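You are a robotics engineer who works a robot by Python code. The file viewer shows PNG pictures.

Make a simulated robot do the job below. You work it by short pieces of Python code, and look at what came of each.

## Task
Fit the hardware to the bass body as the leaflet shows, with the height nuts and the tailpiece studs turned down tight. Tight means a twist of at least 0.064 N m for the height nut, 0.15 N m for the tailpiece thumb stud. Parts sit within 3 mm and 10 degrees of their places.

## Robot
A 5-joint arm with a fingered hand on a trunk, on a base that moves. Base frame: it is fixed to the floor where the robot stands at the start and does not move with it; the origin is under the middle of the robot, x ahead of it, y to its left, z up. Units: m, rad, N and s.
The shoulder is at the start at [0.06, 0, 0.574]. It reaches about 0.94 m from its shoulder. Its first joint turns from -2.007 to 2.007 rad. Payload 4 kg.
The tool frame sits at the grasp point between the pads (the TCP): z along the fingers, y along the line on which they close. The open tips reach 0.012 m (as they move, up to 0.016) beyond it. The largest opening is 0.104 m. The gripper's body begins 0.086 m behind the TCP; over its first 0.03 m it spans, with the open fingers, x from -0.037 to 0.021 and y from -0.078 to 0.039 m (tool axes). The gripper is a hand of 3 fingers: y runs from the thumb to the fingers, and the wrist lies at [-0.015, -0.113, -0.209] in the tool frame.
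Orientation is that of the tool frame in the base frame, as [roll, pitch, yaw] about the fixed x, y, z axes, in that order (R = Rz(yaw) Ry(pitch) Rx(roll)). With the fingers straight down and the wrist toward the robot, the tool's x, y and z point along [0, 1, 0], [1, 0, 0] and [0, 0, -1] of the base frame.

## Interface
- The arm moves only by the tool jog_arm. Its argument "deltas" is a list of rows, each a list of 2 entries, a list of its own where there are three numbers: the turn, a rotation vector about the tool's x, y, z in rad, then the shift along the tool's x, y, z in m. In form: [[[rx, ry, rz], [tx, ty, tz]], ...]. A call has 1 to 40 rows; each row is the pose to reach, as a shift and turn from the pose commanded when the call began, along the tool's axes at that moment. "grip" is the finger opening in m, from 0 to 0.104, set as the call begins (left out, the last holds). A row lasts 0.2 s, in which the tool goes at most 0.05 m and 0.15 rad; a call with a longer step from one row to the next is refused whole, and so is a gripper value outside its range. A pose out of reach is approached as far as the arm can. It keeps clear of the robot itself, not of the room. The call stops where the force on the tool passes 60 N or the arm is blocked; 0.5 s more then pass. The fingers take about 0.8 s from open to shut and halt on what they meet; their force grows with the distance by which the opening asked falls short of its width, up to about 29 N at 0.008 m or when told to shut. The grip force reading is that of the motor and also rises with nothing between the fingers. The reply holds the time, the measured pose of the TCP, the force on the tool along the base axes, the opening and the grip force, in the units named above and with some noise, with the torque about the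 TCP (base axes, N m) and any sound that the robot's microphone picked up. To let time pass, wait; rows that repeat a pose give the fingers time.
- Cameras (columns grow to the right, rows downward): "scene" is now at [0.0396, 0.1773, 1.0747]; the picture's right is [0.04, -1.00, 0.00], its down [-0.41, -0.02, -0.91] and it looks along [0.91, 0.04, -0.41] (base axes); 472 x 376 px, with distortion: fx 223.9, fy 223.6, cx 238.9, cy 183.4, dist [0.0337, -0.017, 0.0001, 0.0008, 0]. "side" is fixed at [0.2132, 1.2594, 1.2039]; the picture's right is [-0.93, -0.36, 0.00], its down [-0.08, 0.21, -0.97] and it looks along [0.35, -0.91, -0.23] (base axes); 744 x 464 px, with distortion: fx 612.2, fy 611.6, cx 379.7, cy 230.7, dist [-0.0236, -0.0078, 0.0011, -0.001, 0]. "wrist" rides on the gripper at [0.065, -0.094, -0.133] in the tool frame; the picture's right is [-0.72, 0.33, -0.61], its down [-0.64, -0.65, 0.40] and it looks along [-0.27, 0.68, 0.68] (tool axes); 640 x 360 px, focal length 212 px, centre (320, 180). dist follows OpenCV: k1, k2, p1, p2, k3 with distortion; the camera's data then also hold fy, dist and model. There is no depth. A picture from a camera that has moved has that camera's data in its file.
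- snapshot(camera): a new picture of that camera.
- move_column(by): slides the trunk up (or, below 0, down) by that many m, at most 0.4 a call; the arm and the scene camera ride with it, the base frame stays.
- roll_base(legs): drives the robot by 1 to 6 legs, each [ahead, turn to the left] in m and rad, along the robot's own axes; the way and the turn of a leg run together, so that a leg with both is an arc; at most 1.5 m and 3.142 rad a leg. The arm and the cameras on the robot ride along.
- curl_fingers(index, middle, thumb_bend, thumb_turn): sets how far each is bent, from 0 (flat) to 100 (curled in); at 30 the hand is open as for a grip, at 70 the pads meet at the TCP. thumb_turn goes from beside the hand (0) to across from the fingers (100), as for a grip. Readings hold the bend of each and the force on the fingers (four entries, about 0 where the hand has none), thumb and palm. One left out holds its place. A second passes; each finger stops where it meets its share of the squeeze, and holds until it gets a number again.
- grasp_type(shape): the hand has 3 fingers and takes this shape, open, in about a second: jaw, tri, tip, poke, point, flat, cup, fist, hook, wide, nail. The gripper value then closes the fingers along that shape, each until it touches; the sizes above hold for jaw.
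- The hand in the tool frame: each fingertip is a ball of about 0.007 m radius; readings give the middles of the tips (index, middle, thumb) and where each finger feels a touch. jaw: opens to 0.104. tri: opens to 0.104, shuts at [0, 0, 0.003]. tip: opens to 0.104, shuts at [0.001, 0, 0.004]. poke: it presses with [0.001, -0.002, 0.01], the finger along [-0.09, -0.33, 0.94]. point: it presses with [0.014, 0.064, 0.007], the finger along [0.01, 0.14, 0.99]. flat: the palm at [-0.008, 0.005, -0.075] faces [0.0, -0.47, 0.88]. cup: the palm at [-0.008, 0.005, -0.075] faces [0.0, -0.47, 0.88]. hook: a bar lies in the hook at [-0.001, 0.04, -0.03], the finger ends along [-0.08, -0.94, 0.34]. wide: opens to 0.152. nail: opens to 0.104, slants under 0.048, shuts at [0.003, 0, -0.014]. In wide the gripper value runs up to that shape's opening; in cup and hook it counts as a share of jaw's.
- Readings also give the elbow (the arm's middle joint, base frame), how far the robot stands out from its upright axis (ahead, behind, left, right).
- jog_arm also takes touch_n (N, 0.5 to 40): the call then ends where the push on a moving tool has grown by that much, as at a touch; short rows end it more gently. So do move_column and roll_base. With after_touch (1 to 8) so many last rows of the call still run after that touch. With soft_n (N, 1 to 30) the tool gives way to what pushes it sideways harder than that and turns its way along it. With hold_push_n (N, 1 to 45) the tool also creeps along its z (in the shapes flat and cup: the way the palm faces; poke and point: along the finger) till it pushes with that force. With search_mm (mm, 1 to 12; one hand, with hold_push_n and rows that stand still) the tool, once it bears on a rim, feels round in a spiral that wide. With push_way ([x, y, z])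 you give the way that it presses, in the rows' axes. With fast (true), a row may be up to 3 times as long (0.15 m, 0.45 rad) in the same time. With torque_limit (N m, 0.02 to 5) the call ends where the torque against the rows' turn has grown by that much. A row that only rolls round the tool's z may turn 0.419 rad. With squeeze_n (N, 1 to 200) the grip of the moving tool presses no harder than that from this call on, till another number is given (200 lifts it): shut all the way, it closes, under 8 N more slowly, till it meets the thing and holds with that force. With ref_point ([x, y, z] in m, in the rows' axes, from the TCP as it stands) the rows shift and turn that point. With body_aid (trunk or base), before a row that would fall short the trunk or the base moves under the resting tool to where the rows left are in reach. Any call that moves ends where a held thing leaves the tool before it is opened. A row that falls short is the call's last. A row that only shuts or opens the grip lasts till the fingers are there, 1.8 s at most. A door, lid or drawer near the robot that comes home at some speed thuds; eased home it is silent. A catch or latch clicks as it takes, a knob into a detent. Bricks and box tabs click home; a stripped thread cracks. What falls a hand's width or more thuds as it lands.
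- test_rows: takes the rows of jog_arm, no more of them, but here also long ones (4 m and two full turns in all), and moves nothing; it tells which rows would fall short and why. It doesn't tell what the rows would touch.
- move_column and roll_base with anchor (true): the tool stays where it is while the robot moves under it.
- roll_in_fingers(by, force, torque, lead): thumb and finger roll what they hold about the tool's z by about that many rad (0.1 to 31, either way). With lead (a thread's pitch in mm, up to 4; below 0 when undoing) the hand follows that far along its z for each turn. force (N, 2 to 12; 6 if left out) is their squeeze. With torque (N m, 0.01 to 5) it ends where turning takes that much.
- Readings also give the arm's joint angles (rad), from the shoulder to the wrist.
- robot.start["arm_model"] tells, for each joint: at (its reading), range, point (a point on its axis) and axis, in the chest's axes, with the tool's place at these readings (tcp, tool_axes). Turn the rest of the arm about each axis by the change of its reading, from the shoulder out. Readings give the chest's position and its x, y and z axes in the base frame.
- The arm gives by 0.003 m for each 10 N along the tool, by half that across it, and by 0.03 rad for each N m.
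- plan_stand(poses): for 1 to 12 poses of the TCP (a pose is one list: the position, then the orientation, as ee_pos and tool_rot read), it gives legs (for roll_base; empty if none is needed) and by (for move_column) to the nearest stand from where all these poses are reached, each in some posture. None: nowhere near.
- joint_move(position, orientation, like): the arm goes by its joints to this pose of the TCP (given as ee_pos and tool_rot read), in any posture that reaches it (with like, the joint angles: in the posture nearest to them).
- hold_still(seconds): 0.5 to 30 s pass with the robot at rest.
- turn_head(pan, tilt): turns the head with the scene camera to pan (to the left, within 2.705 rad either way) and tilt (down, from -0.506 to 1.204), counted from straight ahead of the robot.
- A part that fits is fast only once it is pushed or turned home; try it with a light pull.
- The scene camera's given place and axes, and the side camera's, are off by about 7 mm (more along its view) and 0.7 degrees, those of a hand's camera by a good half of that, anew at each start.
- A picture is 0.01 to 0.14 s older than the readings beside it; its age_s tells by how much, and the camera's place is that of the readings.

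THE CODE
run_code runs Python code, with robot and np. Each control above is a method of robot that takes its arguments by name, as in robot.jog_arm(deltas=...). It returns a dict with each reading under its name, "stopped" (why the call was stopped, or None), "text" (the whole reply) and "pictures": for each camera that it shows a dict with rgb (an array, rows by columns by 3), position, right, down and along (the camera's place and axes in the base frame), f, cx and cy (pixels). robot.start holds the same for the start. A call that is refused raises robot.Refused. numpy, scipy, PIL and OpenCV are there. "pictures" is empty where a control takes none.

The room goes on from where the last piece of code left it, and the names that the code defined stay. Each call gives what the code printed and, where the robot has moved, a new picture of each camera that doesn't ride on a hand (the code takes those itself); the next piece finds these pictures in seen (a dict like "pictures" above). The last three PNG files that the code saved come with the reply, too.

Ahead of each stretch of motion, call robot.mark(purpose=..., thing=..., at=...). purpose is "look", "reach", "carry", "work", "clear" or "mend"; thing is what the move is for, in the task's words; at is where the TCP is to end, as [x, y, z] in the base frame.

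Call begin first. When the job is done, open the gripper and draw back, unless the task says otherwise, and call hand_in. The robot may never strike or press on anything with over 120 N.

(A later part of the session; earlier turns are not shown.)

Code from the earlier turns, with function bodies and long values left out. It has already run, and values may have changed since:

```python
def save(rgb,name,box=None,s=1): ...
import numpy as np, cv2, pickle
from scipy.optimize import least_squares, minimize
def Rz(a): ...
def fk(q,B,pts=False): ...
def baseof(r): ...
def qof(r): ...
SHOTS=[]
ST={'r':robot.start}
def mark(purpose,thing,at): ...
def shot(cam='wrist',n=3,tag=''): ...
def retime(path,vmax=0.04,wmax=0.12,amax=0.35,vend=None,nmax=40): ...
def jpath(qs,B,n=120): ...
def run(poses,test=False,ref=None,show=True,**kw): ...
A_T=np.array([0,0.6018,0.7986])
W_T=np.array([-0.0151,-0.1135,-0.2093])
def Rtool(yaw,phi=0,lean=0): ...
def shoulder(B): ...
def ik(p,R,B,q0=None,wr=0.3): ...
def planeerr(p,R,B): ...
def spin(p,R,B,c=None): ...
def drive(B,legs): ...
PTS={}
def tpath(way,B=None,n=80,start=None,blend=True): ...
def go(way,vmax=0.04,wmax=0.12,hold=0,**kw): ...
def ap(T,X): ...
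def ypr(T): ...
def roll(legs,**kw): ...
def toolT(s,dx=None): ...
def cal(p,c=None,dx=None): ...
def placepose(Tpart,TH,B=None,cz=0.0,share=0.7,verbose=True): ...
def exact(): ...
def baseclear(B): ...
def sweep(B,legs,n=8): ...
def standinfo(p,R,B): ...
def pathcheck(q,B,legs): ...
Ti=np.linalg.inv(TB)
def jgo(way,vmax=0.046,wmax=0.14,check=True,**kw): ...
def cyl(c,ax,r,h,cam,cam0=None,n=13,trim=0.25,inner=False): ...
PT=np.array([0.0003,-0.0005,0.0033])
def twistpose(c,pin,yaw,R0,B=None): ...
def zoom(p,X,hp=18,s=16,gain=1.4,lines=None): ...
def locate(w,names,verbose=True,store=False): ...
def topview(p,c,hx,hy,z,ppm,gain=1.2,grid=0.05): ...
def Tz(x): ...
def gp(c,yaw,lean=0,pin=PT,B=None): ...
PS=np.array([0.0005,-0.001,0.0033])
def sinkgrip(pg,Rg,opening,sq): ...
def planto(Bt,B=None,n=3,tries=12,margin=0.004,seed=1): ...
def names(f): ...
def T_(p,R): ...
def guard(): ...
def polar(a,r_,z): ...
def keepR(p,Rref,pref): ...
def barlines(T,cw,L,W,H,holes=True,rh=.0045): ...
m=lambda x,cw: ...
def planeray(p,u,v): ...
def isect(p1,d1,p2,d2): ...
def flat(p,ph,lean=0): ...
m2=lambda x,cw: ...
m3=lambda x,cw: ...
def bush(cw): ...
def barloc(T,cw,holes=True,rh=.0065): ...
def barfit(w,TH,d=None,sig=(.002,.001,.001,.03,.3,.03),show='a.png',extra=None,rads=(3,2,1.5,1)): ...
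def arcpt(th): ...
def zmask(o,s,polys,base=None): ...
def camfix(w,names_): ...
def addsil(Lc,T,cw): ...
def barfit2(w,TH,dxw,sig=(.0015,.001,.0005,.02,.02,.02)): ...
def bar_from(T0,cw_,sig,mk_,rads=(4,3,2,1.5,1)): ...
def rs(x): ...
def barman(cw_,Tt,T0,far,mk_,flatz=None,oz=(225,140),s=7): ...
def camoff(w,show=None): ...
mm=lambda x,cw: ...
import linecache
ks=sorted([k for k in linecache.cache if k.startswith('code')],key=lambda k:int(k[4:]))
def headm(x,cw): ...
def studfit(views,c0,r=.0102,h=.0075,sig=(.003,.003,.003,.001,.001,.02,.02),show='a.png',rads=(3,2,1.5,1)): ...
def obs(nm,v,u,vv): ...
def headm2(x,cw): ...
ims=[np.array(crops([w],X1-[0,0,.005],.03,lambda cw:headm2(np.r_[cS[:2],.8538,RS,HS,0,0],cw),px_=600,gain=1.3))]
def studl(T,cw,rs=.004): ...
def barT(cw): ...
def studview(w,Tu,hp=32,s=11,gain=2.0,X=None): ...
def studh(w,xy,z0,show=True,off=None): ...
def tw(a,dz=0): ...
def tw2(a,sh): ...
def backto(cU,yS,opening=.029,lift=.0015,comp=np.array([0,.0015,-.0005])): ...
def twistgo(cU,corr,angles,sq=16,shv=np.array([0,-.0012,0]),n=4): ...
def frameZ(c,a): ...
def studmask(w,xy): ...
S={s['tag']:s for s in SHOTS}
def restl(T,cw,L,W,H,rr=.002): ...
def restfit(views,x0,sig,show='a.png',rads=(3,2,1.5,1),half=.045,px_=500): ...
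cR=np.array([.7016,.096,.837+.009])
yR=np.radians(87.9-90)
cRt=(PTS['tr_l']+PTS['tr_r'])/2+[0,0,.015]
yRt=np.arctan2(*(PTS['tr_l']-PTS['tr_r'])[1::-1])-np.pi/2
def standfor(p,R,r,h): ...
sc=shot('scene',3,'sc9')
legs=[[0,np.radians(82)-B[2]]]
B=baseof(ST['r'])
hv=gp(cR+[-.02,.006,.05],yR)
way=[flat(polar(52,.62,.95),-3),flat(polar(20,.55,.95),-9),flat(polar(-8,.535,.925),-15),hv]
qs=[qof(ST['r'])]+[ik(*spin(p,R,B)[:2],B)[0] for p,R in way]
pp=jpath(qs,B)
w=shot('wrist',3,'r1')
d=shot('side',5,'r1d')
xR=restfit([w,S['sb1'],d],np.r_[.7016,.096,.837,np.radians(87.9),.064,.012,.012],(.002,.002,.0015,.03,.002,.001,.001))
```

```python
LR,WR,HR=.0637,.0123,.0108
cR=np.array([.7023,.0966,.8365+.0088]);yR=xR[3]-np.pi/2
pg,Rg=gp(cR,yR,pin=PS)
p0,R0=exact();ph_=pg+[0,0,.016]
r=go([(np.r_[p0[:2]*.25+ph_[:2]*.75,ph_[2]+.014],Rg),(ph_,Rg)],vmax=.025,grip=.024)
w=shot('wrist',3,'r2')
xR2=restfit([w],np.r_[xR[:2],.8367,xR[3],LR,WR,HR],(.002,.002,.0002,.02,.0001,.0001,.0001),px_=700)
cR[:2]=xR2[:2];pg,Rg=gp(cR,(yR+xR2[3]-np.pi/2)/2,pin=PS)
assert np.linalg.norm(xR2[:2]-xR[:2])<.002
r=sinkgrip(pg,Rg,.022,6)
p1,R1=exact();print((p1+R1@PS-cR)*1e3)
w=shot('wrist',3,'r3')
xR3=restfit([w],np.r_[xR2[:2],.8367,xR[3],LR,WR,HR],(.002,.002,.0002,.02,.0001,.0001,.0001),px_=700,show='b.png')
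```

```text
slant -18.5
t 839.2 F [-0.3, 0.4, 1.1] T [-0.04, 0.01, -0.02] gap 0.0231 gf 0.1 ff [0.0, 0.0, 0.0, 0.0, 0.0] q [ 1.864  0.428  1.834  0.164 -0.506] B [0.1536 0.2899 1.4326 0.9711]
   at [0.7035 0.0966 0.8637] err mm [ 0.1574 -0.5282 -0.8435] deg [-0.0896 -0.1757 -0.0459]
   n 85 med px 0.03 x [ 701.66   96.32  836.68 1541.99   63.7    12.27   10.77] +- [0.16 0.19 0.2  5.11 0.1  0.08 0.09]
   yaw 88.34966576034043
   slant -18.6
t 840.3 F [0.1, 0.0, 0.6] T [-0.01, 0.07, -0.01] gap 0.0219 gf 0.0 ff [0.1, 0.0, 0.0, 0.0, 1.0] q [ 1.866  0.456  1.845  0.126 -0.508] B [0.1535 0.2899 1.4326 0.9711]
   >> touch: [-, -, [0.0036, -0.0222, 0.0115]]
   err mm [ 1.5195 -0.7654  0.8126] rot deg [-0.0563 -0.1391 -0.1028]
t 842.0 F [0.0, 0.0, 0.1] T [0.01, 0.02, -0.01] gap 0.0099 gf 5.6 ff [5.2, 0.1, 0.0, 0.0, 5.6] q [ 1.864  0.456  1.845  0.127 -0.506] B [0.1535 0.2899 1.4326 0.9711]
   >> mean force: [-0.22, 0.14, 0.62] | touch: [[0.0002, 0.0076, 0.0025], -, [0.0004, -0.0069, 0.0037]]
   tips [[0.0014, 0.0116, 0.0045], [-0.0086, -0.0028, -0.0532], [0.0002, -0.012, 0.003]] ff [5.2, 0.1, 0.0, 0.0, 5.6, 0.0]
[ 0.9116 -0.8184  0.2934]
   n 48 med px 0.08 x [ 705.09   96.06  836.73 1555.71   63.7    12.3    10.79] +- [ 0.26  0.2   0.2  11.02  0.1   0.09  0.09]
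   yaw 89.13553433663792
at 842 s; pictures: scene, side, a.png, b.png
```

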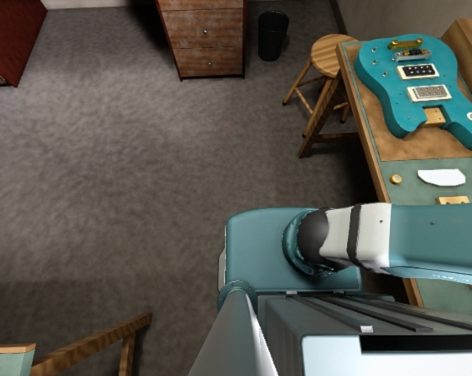

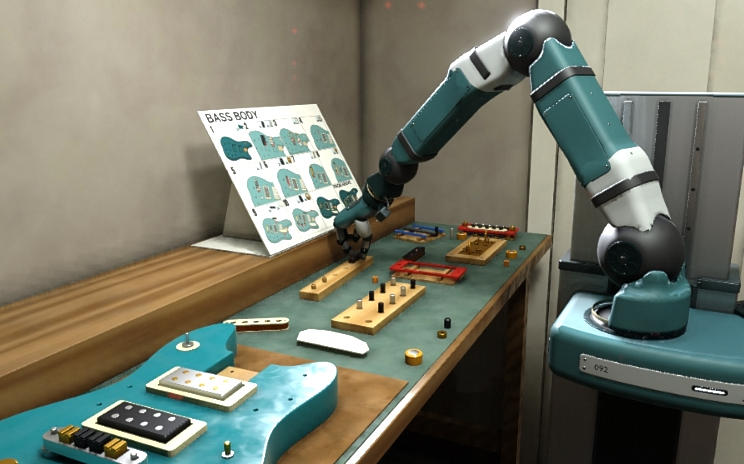

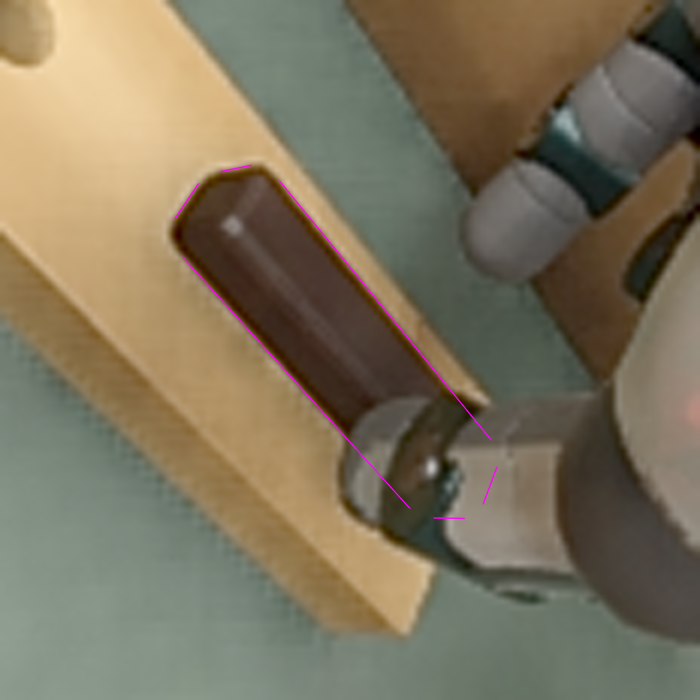

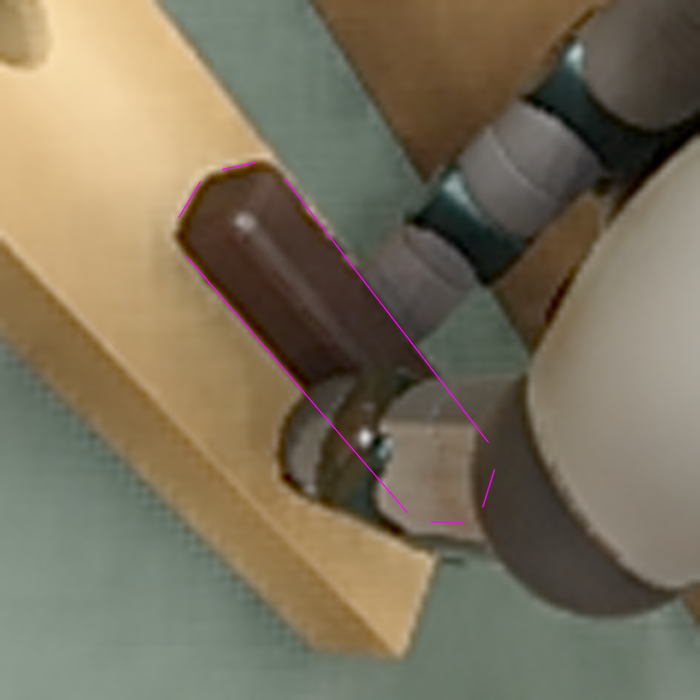

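```python
mark('carry','thumb rest',cRt)
r=run([(p1+[0,0,z],R1) for z in [.002,.007,.014,.022,.028,.031]],ref=(p1,R1))
w=shot('wrist',4,'r4');d=shot('side',10,'r4d')
Tt=toolT(w);THr=np.linalg.inv(toolT(S['r3'] if 'r3' in S else [s for s in SHOTS if s['tag']=='r3'][-1]))@Tz([.703,.0962,.8367,np.radians(88.3)])
Tr=Tt@THr
def restm(T,cw): return restl(T,cw,LR,WR,HR)+sum([cyl(ap(T,[s*.022,0,0]),T[:3,2],.0025,.008,cw)[1:] for s in(-1,1)],[])
a_,o_=zoom(w,Tr[:3,3]+[0,.008,0],hp=36,s=10,gain=2);b_,_=zoom(w,Tr[:3,3]+[0,.008,0],hp=36,s=10,gain=2,lines=lambda cw:restm(Tr,cw))
c_,o2_=zoom(d,Tr[:3,3],hp=18,s=20,gain=2);e_,o2_=zoom(d,Tr[:3,3],hp=18,s=20,gain=2,lines=lambda cw:restm(Tr,cw))
save(np.vstack([np.hstack([a_,b_]),np.hstack([c_,e_])]),'a.png');print(o_,o2_)
```

```text
t 843.6 F [-0.1, 0.1, 0.4] T [0.03, 0.0, 0.01] gap 0.0099 gf 5.8 ff [5.2, 0.1, 0.1, 0.0, 5.2] q [ 1.864  0.403  1.824  0.201 -0.506] B [0.1535 0.29   1.4326 0.9711]
   >> touch: [[-0.0001, 0.0066, 0.003], -, [0.0004, -0.006, 0.0033]]
   err mm [-0.7857 -0.3438 -0.0834] rot deg [-0.0633 -0.0022  0.0494]
(265, 181) (339, 227)
at 844 s; pictures: scene, side, a.png
```

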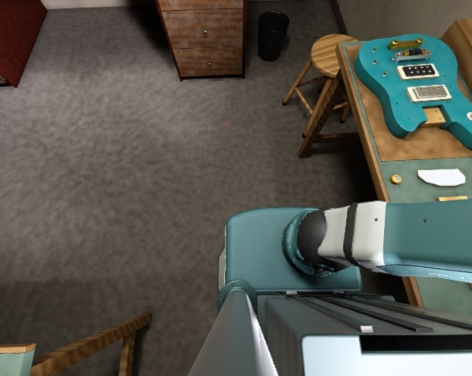

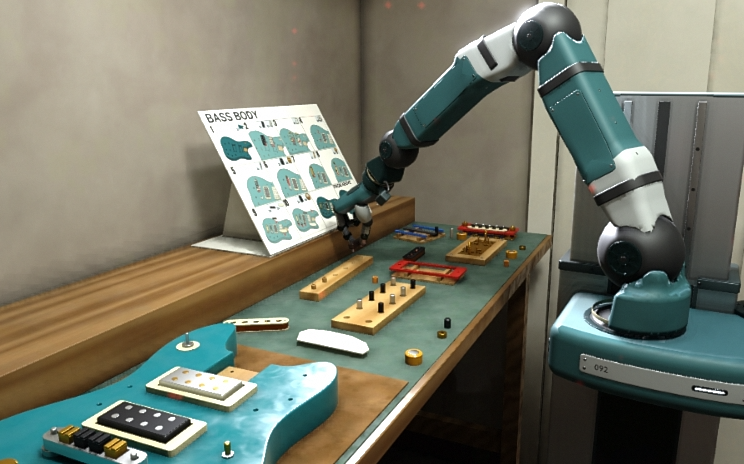

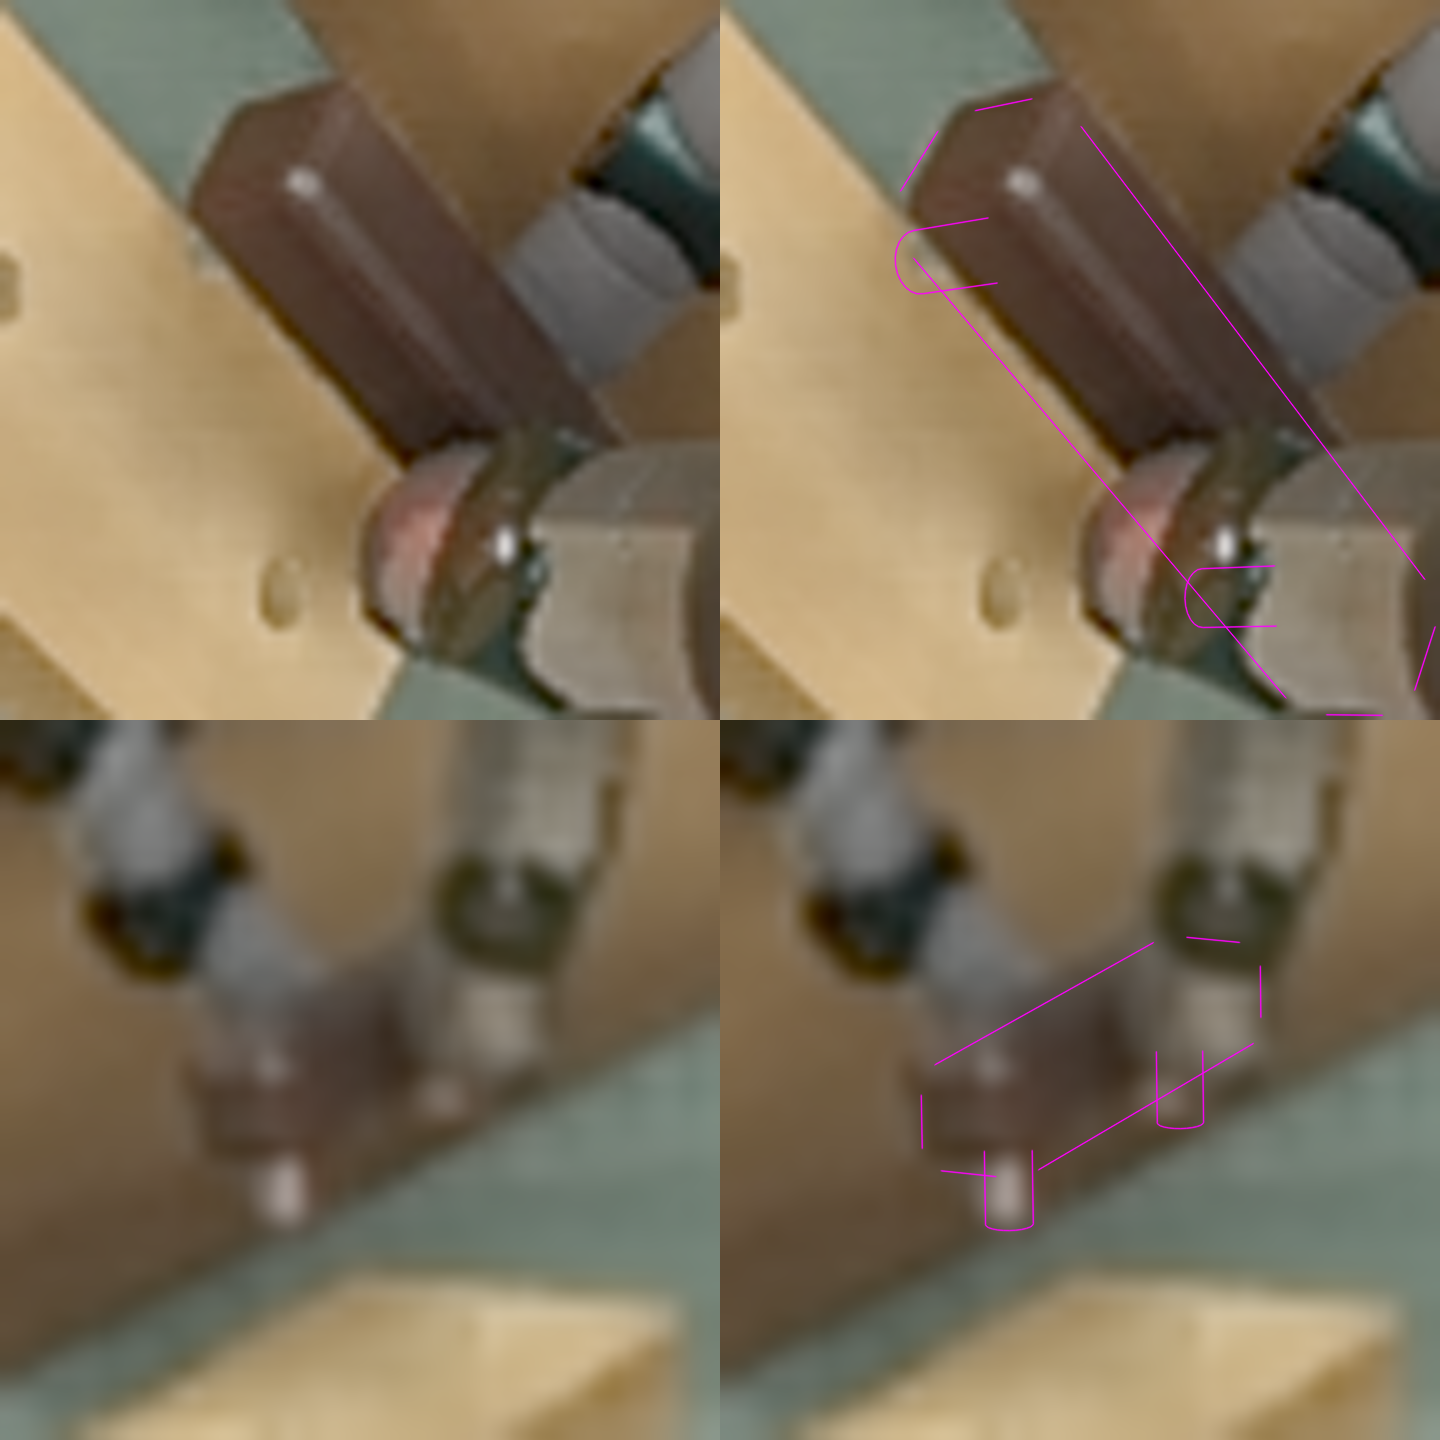

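```python
THr=THr@Tz([0,0,.0013,0])
TREST=Tz([*((PTS['tr_l']+PTS['tr_r'])/2),yRt+np.pi/2])
Tq=TREST@np.linalg.inv(THr);pq,Rq=Tq[:3,3],Tq[:3,:3]
B=baseof(ST['r']);s2=shoulder(B)
Bt=standfor(pq,Rq,.55,np.radians(81));print(Bt,baseclear(Bt),standinfo(pq,Rq,Bt))
def legs2(B1,Bt):
    o=least_squares(lambda x:(drive(B1,[[0,x[0]],[x[1],x[2]]])-Bt)[:3],[.2,.7,-.2]);return [[0,o.x[0]],[o.x[1],o.x[2]]]
lg=legs2(B,Bt);print(lg,min(baseclear(b) for b in sweep(B,lg)))
sol=planto(Bt,B);print(sol)
p1,R1=exact();a1=np.degrees(np.arctan2(*(p1[:2]-s2)[::-1]))
pr=polar(a1,.535,.94);qr=ik(pr,R1,B)[0];print(qr,pathcheck(qr,B,lg))
```

```text
[0.0962 1.0131 1.4137 0.9711] 0.013808794661590434 (np.float64(1.858627247347648), np.float64(0.5603149396016308))
[[0, np.float64(0.4534670291969156)], [np.float64(0.7321236116585196), np.float64(-0.4723122837506842)]] -0.01558968197023432
   legs [[0.02, 0.224], [0.686, -0.0], [0.019, -0.242]] cost 1.11
[[ 0.0203  0.2236]
 [ 0.6861 -0.    ]
 [ 0.0193 -0.2425]]
[ 1.8639  0.156   1.9778  0.2931 -0.507 ] (np.float64(0.03758326694444099), array([[0.6532, 0.1447, 0.94  ],
       [0.6593, 0.1675, 0.94  ],
       [0.6643, 0.1906, 0.94  ],
       [0.6683, 0.2138, 0.94  ],
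       [0.6712, 0.2373, 0.94  ],
       [0.6731, 0.2608, 0.94  ],
       [0.6739, 0.2844, 0.94  ],
       [0.6736, 0.308 , 0.94  ],
       [0.6723, 0.3315, 0.94  ],
       [0.6698, 0.355 , 0.94  ],
       [0.6513, 0.4007, 0.94  ],
       [0.6349, 0.4471, 0.94  ],
       [0.6207, 0.4944, 0.94  ],
       [0.6088, 0.5422, 0.94  ],
       [0.5992, 0.5905, 0.94  ],
       [0.5918, 0.6393, 0.94  ],
       [0.5868, 0.6883, 0.94  ],
       [0.584 , 0.7375, 0.94  ],
       [0.5837, 0.7868, 0.94  ],
       [0.5856, 0.836 , 0.94  ]]))
at 844 s; pictures: none, as the robot has not moved
```

```python
import datetime, inspect
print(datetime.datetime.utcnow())
guard()
r=ST['r']
print({k:(np.round(v,4).tolist() if isinstance(v,(list,np.ndarray)) else v) for k,v in r.items() if k not in('text','pictures')})
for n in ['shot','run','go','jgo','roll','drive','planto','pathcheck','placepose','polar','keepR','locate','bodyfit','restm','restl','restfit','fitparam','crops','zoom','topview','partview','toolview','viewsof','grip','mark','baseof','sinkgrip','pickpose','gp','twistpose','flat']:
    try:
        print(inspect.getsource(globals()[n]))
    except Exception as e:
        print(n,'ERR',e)
```

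```text
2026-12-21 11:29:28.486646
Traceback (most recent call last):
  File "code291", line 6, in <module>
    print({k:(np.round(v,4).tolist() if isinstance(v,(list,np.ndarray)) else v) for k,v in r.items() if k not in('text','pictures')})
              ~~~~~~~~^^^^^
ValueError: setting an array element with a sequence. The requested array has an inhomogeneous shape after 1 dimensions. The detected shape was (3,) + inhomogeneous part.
at 844 s; pictures: none, as the robot has not moved
```

```python
import linecache,re
def src(n):
    f=globals()[n];co=f.__code__
    L=linecache.getlines(co.co_filename)
    if not L: return n+' '+str(inspect.signature(f))+' (no source) '+co.co_filename
    i=co.co_firstlineno-1;out=[L[i]]
    for l in L[i+1:]:
        if l.startswith((' ','\t')): out.append(l)
        else: break
    return ''.join(out)
for n in ['shot','run','go','roll','drive','pathcheck','placepose','fitparam','crops','grip','mark','baseof','upd','brief','toolT','tips','exact','cal','over','standfor','standinfo','baseclear','handclear','pivot','axispose','roundpose','_locate','cyl']:
    print(src(n))
print('B',baseof(ST['r']),'THr',THr.round(4),'TREST',TREST.round(4),'pq',pq,'Bt',Bt,'sol',sol,'pr',pr,'qr',qr,'a1',a1)
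```

```text
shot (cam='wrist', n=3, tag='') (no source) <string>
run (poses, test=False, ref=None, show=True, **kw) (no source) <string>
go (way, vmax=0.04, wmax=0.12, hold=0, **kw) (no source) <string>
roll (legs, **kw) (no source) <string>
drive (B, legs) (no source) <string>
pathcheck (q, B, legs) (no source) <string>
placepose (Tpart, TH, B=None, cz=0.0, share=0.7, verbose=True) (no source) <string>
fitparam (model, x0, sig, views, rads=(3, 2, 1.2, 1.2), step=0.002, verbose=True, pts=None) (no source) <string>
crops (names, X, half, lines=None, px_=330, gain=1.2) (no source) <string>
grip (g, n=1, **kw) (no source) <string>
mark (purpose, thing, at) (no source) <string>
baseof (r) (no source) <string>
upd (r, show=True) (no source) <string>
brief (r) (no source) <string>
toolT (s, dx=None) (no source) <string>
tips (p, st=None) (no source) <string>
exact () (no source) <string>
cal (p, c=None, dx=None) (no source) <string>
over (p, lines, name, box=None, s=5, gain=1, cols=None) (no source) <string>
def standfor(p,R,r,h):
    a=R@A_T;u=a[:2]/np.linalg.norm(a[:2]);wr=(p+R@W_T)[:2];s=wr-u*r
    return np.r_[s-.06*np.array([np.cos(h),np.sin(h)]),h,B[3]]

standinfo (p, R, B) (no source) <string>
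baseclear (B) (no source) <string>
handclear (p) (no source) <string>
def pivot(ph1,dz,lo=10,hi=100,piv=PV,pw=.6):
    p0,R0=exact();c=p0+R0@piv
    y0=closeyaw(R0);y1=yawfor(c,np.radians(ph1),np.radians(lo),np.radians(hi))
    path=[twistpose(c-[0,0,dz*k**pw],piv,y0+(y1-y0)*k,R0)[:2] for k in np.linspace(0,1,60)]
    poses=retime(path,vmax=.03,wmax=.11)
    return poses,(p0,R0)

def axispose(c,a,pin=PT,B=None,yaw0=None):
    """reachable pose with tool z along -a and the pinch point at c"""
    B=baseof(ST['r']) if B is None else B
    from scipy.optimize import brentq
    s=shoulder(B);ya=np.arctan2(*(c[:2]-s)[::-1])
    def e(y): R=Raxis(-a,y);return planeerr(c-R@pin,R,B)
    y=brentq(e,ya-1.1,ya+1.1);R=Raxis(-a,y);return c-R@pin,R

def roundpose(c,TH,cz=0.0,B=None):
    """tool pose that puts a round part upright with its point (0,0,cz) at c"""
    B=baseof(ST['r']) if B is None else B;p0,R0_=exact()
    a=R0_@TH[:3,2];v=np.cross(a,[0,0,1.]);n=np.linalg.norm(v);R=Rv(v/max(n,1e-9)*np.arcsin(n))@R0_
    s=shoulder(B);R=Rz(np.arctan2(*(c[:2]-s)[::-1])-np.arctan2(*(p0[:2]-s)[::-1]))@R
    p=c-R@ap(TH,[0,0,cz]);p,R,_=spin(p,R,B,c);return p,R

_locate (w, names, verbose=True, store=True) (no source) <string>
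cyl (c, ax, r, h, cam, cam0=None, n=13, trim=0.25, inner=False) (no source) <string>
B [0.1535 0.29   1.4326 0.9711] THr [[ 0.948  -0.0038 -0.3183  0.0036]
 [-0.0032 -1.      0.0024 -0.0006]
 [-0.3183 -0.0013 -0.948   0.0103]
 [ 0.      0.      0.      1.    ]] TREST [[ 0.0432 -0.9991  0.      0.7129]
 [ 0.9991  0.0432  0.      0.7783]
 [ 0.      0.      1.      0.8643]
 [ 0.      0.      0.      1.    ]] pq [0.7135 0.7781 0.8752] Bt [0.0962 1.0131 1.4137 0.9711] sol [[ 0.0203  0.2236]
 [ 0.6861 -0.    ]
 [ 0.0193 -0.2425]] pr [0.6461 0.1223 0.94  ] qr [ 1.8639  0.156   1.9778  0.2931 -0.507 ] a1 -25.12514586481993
at 844 s; pictures: none, as the robot has not moved
```

```python
B=baseof(ST['r']);s2=shoulder(B)
print(pathcheck(qr,B,sol))
print([round(baseclear(b),3) for b in sweep(B,sol)][::3])
print(standinfo(pq,Rq,Bt))
p0,R0=exact();print(p0,ypr(R0) if 'ypr' in globals() else '', qof(ST['r']))
print(fk(qr,B))
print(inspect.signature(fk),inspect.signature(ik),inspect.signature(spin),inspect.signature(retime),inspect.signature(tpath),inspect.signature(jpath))
sc=shot('scene',3,'u0s');sd=shot('side',3,'u0d');w=shot('wrist',3,'u0w')
save(sc['rgb'],'a.png',s=2);save(sd['rgb'],'b.png',s=1.6);save(w['rgb'],'c.png',s=1.6)
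```

```text
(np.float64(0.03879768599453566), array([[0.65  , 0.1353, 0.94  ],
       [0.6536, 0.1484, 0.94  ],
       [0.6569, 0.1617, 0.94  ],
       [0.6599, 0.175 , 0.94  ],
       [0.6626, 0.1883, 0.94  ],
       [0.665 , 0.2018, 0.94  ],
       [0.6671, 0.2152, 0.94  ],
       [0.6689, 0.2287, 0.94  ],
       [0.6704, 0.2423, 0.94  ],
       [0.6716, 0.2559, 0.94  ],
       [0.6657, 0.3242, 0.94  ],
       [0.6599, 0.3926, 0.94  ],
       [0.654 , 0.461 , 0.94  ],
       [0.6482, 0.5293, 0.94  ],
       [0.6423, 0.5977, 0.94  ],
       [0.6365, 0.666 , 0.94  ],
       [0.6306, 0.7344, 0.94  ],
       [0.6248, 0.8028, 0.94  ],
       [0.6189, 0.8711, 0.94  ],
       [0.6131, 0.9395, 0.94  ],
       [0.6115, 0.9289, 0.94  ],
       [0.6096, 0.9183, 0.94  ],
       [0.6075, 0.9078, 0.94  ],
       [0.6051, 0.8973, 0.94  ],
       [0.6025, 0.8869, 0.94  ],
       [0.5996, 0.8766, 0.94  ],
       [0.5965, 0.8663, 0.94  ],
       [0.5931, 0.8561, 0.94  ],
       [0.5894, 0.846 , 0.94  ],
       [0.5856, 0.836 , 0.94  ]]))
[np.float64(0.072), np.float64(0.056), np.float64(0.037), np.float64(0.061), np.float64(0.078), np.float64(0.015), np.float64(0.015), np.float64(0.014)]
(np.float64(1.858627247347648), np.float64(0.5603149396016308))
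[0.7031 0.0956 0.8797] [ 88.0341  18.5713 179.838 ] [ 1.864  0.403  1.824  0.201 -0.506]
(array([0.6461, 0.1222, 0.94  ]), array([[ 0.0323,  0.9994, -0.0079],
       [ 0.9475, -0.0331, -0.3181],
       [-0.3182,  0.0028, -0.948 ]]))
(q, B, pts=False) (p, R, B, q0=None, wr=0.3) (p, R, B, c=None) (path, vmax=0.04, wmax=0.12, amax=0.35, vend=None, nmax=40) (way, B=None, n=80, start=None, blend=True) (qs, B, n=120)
at 844 s; pictures: a.png, b.png, c.png
```

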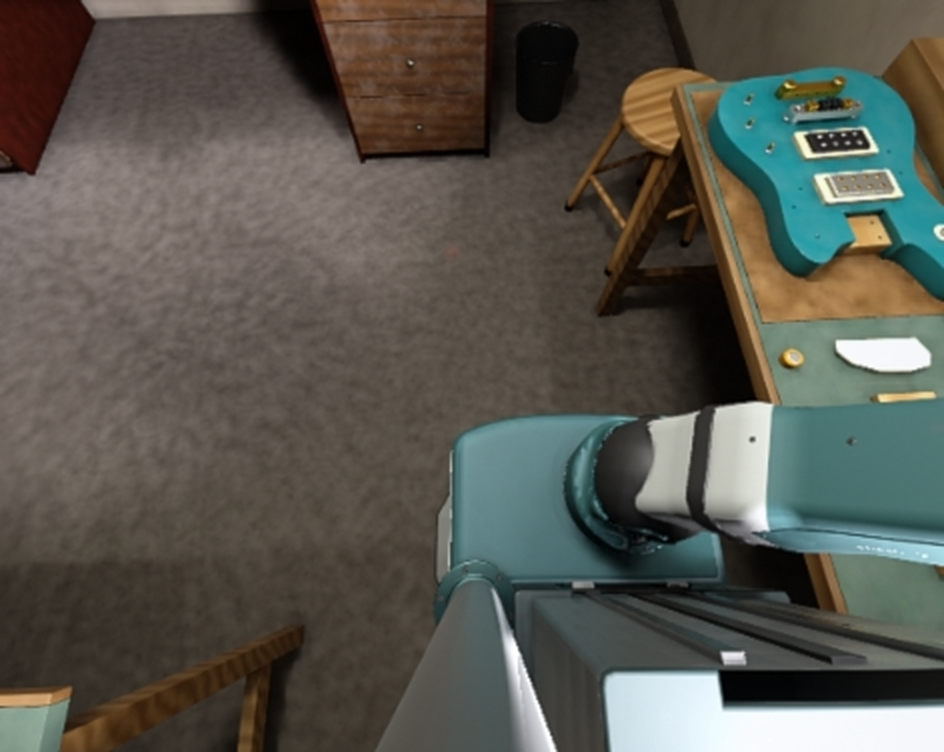

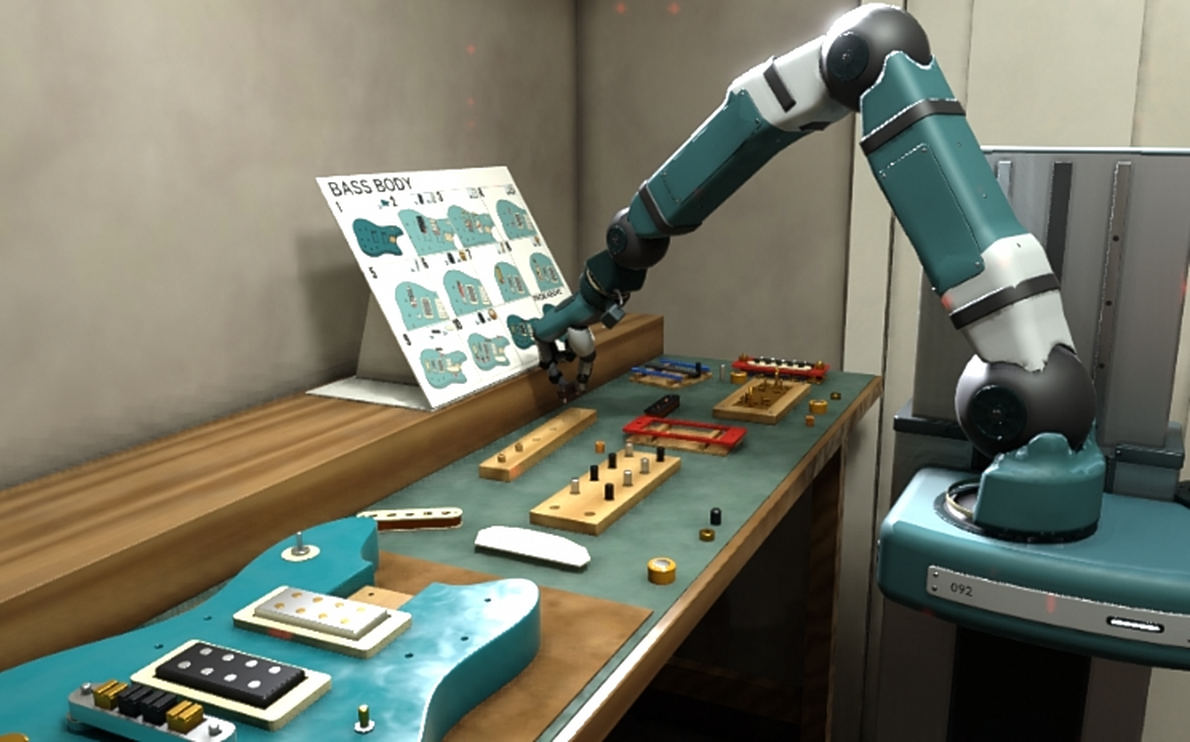

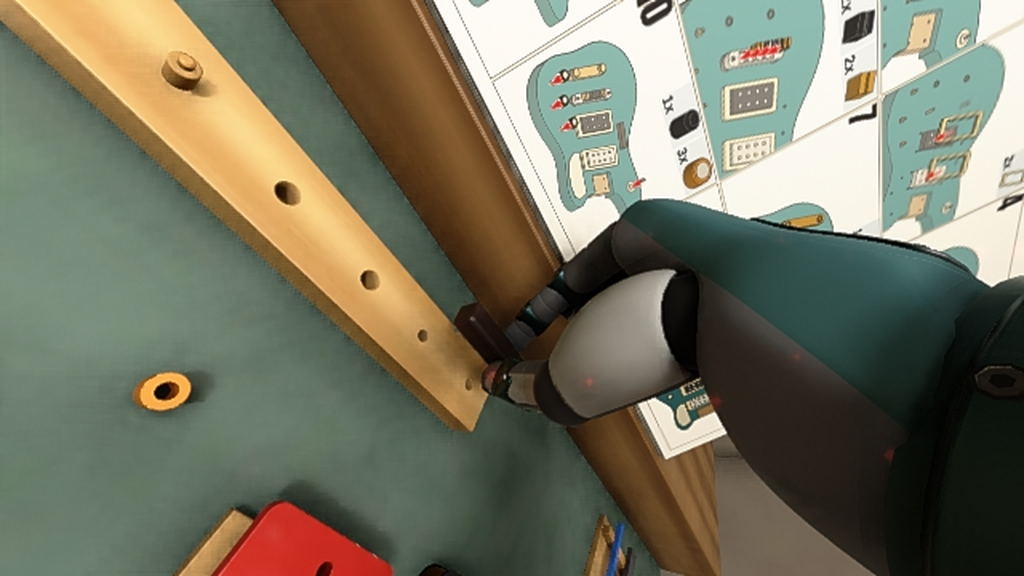

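```python
mark('carry','thumb rest',pq)
pr_,Rr_=fk(qr,B)
r=jgo([(pr_,Rr_)])
r=roll(sol.tolist())
B=baseof(ST['r']);s2=shoulder(B);print(B,Bt)
w=shot('wrist',3,'u1');sd=shot('side',3,'u1d')
save(w['rgb'],'a.png',s=1.8);save(sd['rgb'],'b.png',s=1.6)
```

```text
path clear -0.005 min z 0.879
t 845.0 F [-0.5, 0.1, -0.4] T [-0.03, -0.01, -0.02] gap 0.01 gf 5.7 ff [5.3, 0.0, 0.0, 0.1, 5.2] q [ 1.862  0.155  1.979  0.297 -0.508] B [0.1534 0.29   1.4326 0.9711]
   >> touch: [[-0.0006, 0.0069, 0.003], -, [-0.0002, -0.0061, 0.0028]]
   at [0.6455 0.124  0.9402] err mm [-0.6399  1.7265  0.217 ] deg [0.0202 0.1806 0.1307]
t 850.6 F [0.4, -0.1, 0.0] T [-0.02, -0.03, 0.0] gap 0.01 gf 6.0 ff [5.1, 0.0, 0.1, 0.0, 5.1] q [ 1.864  0.155  1.977  0.298 -0.508] B [0.0925 1.002  1.4265 0.9713]
   >> touch: [[0.0002, 0.0072, 0.0032], -, [-0.0003, -0.0068, 0.0037]]
   base err mm [ -3.6026 -11.0709] deg 0.7321481938478362 tcp [0.583  0.8317 0.9404]
[0.0925 1.002  1.4265 0.9713] [0.0962 1.0131 1.4137 0.9711]
at 851 s; pictures: scene, side, a.png, b.png
```

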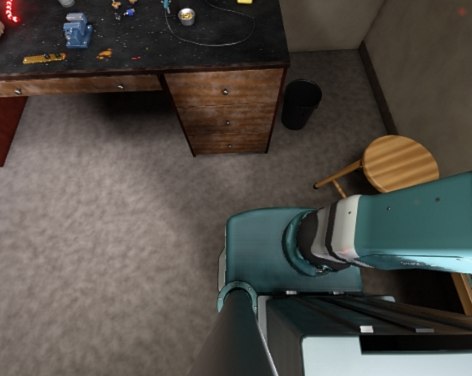

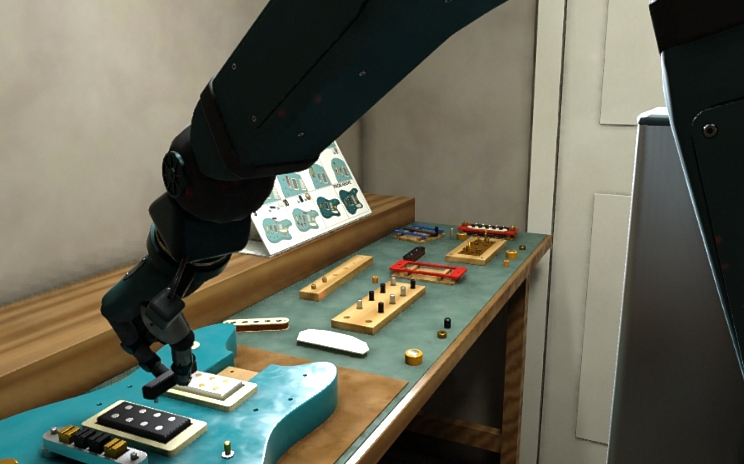

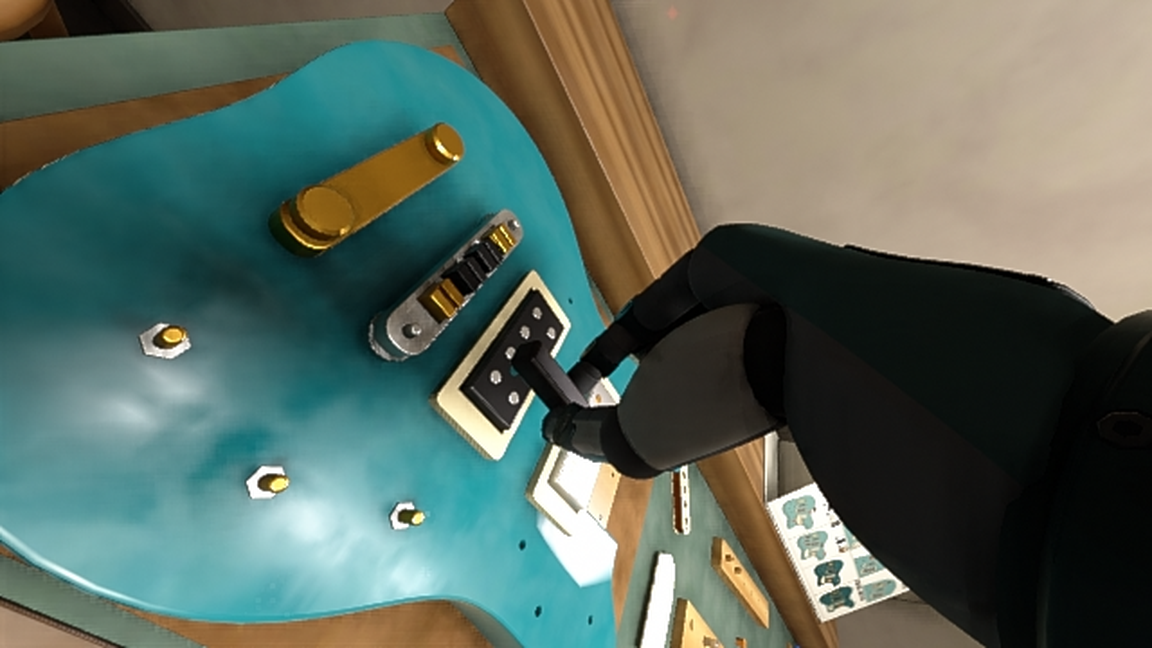

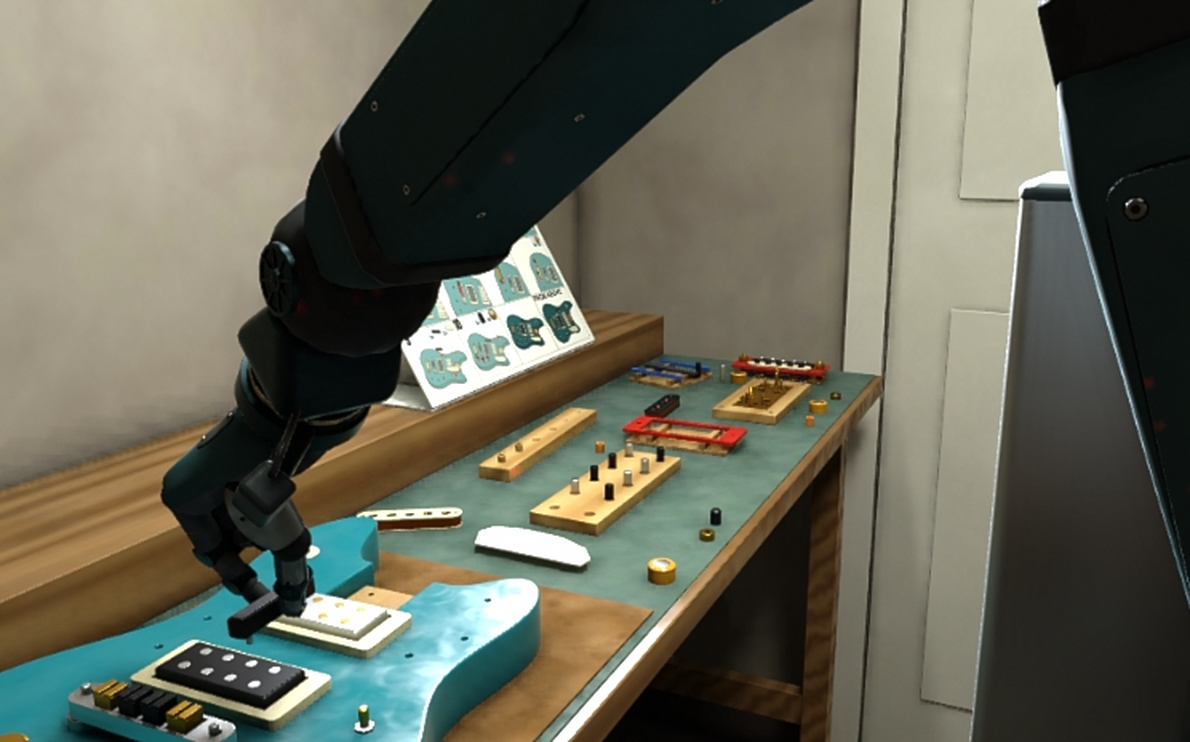

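```python
S={s['tag']:s for s in SHOTS}
w=shot('wrist',8,'u1b');sd=shot('side',8,'u1db')
Tt=toolT(w['state']) ;Tr=Tt@THr
print(Tr.round(4))
ims=[]
for v,hp,s_ in [(w,45,8),(sd,36,10)]:
    im,o=zoom(v,ap(Tr,[0,0,.003]),hp,s_,2.5,lambda cw:restm(Tr,cw));ims.append(np.asarray(im))
save(np.hstack(ims),'a.png')
ims=[]
for v,hp,s_ in [(w,45,8),(sd,36,10)]:
    im,o=zoom(v,ap(Tr,[0,0,.003]),hp,s_,2.5);ims.append(np.asarray(im))
save(np.hstack(ims),'b.png')
print(locate(w,['tr_r','tr_l','pg_a','pg_b','pg_c']))
```

```text
Traceback (most recent call last):
  File "code297", line 4, in <module>
    Tt=toolT(w['state']) ;Tr=Tt@THr
KeyError: 'state'
at 851 s; pictures: none, as the robot has not moved
```

```python
print(w.keys())
Tt=toolT(w) ;Tr=Tt@THr
print(Tr.round(4))
ims=[]
for v,hp,s_ in [(w,45,8),(sd,36,10)]:
    im,o=zoom(v,ap(Tr,[0,0,.003]),hp,s_,2.5,lambda cw:restm(Tr,cw));ims.append(np.asarray(im))
save(np.hstack(ims),'a.png')
ims=[]
for v,hp,s_ in [(w,45,8),(sd,36,10)]:
    im,o=zoom(v,ap(Tr,[0,0,.003]),hp,s_,2.5);ims.append(np.asarray(im))
save(np.hstack(ims),'b.png')
print(locate(w,['tr_r','tr_l','pg_a','pg_b','pg_c']))
```

```text
dict_keys(['position', 'right', 'down', 'along', 'f', 'cx', 'cy', 'age_s', 'rgb', 'cam', 'tag', 'state', 'id'])
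[[ 0.0348 -0.9994  0.0039  0.5824]
 [ 0.9994  0.0348 -0.0017  0.8319]
 [ 0.0015  0.0039  1.      0.9295]
 [ 0.      0.      0.      1.    ]]
     tr_r [ 2.  -1.5] 25
     tr_l [-0.6 -0.3] 41
     pg_a [-0.7 -0.3] 64
     pg_b [-0.7 -0.2] 63
     pg_c [-0.5 -0.1] 58
   located 5 dx [0.13 0.66 0.17] res 0.8
None
at 851 s; pictures: a.png, b.png
```

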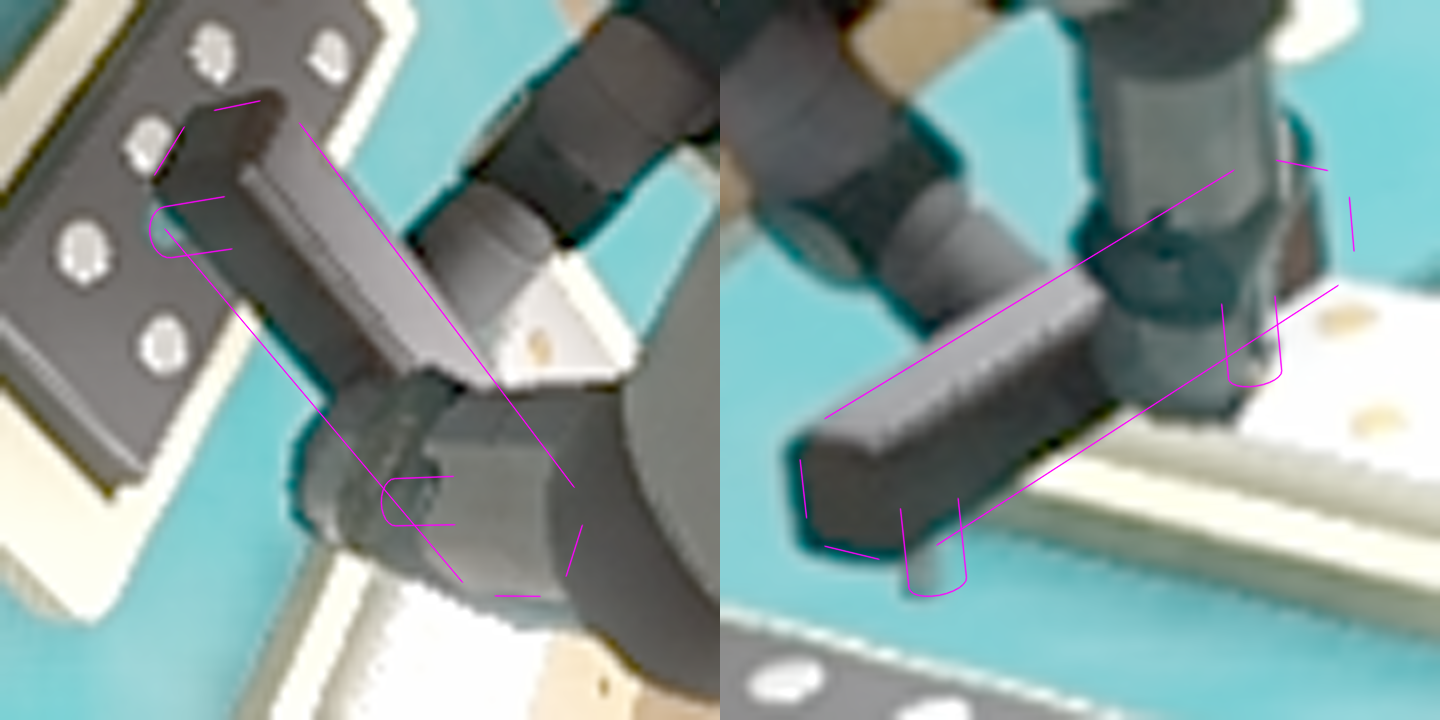

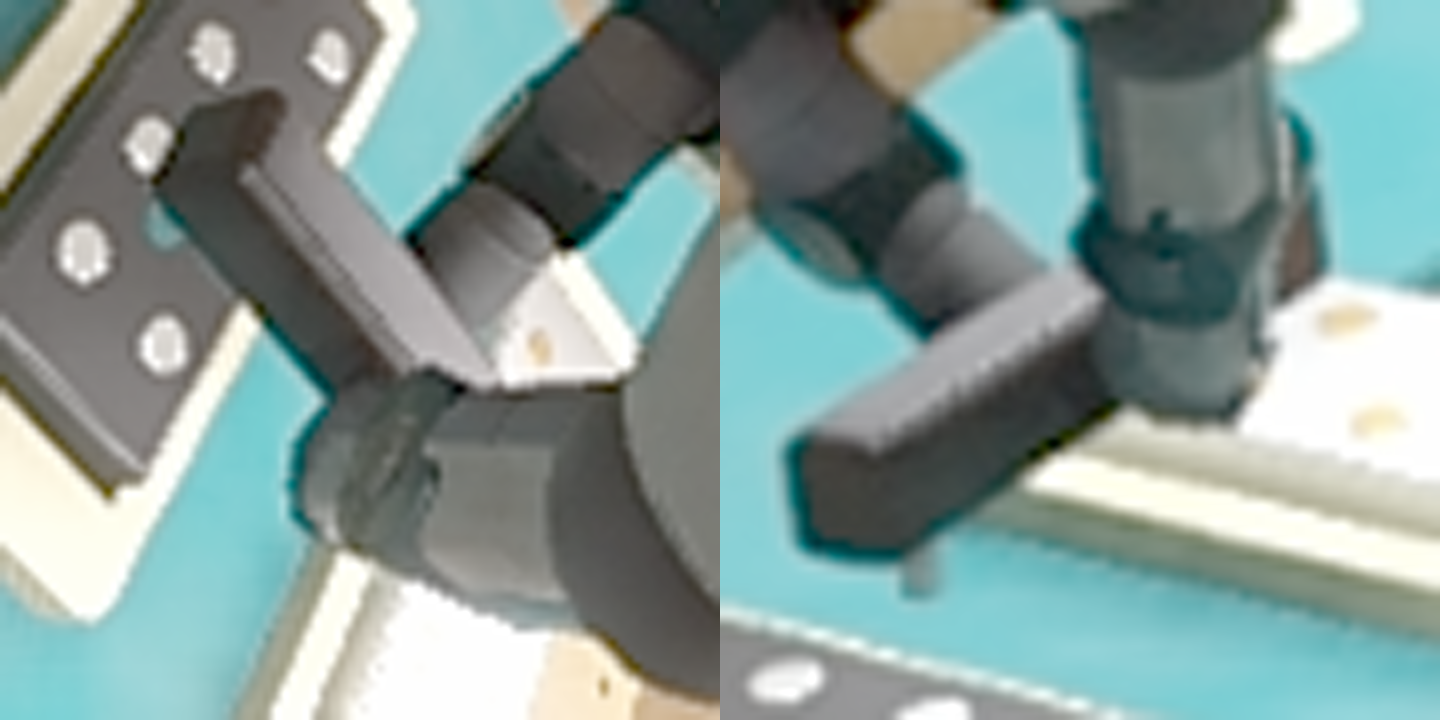

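```python
Th=TREST.copy();Th[2,3]+=.020
ph,Rh=placepose(Th,THr)[:2]
p0,R0=exact()
mid=p0+(ph-p0)*np.array([.85,.85,.25])
print(ph,standinfo(ph,Rh,B))
r=jgo([(mid,Rh),(ph,Rh)])
w=shot('wrist',8,'u2');sd=shot('side',8,'u2d')
locate(w,['tr_r','tr_l','pg_a','pg_b','pg_c'])
Tt=toolT(w) ;Tr=Tt@THr
print((Ti@Tr).round(4))
ims=[]
for v,hp,s_ in [(w,54,7),(sd,42,9)]:
    im,o=zoom(v,ap(Tr,[0,0,-.003]),hp,s_,2.,lambda cw:restm(Tr,cw));ims.append(np.asarray(im))
save(np.hstack(ims),'a.png')
ims=[]
for v,hp,s_ in [(w,54,7),(sd,42,9)]:
    im,o=zoom(v,ap(Tr,[0,0,-.003]),hp,s_,2.);ims.append(np.asarray(im))
save(np.hstack(ims),'b.png')
save(w['rgb'],'c.png',s=1.8)
```

```text
tilt 0.56 yaw 0.30 deg left
[0.7134 0.778  0.8952] (np.float64(1.8548992541868128), np.float64(0.5638313425087955))
   path clear 0.204 min z 0.895
t 852.3 F [-0.3, 0.0, 0.2] T [0.03, -0.01, -0.02] gap 0.01 gf 6.2 ff [5.0, 0.1, 0.1, 0.1, 5.1] q [ 1.857  0.59   1.471  0.368 -0.496] B [0.0927 1.0018 1.4273 0.9713]
   >> touch: [[-0.0004, 0.0068, 0.0035], -, [0.0002, -0.006, 0.0031]]
   at [0.7138 0.7775 0.8952] err mm [ 0.3318 -0.5482  0.0232] deg [-0.0501  0.1125  0.0696]
     tr_r [-1.4 -1.5] 30
     tr_l [-0.8  0.3] 21
   located 2 dx [0.01 1.06 0.4 ] res 1.37
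[[-0.0126 -0.9999 -0.0018  0.0856]
 [ 0.9999 -0.0126 -0.0081 -0.0427]
 [ 0.0081 -0.0019  1.      0.0196]
 [ 0.      0.      0.      1.    ]]
at 852 s; pictures: scene, side, a.png, b.png, c.png
```

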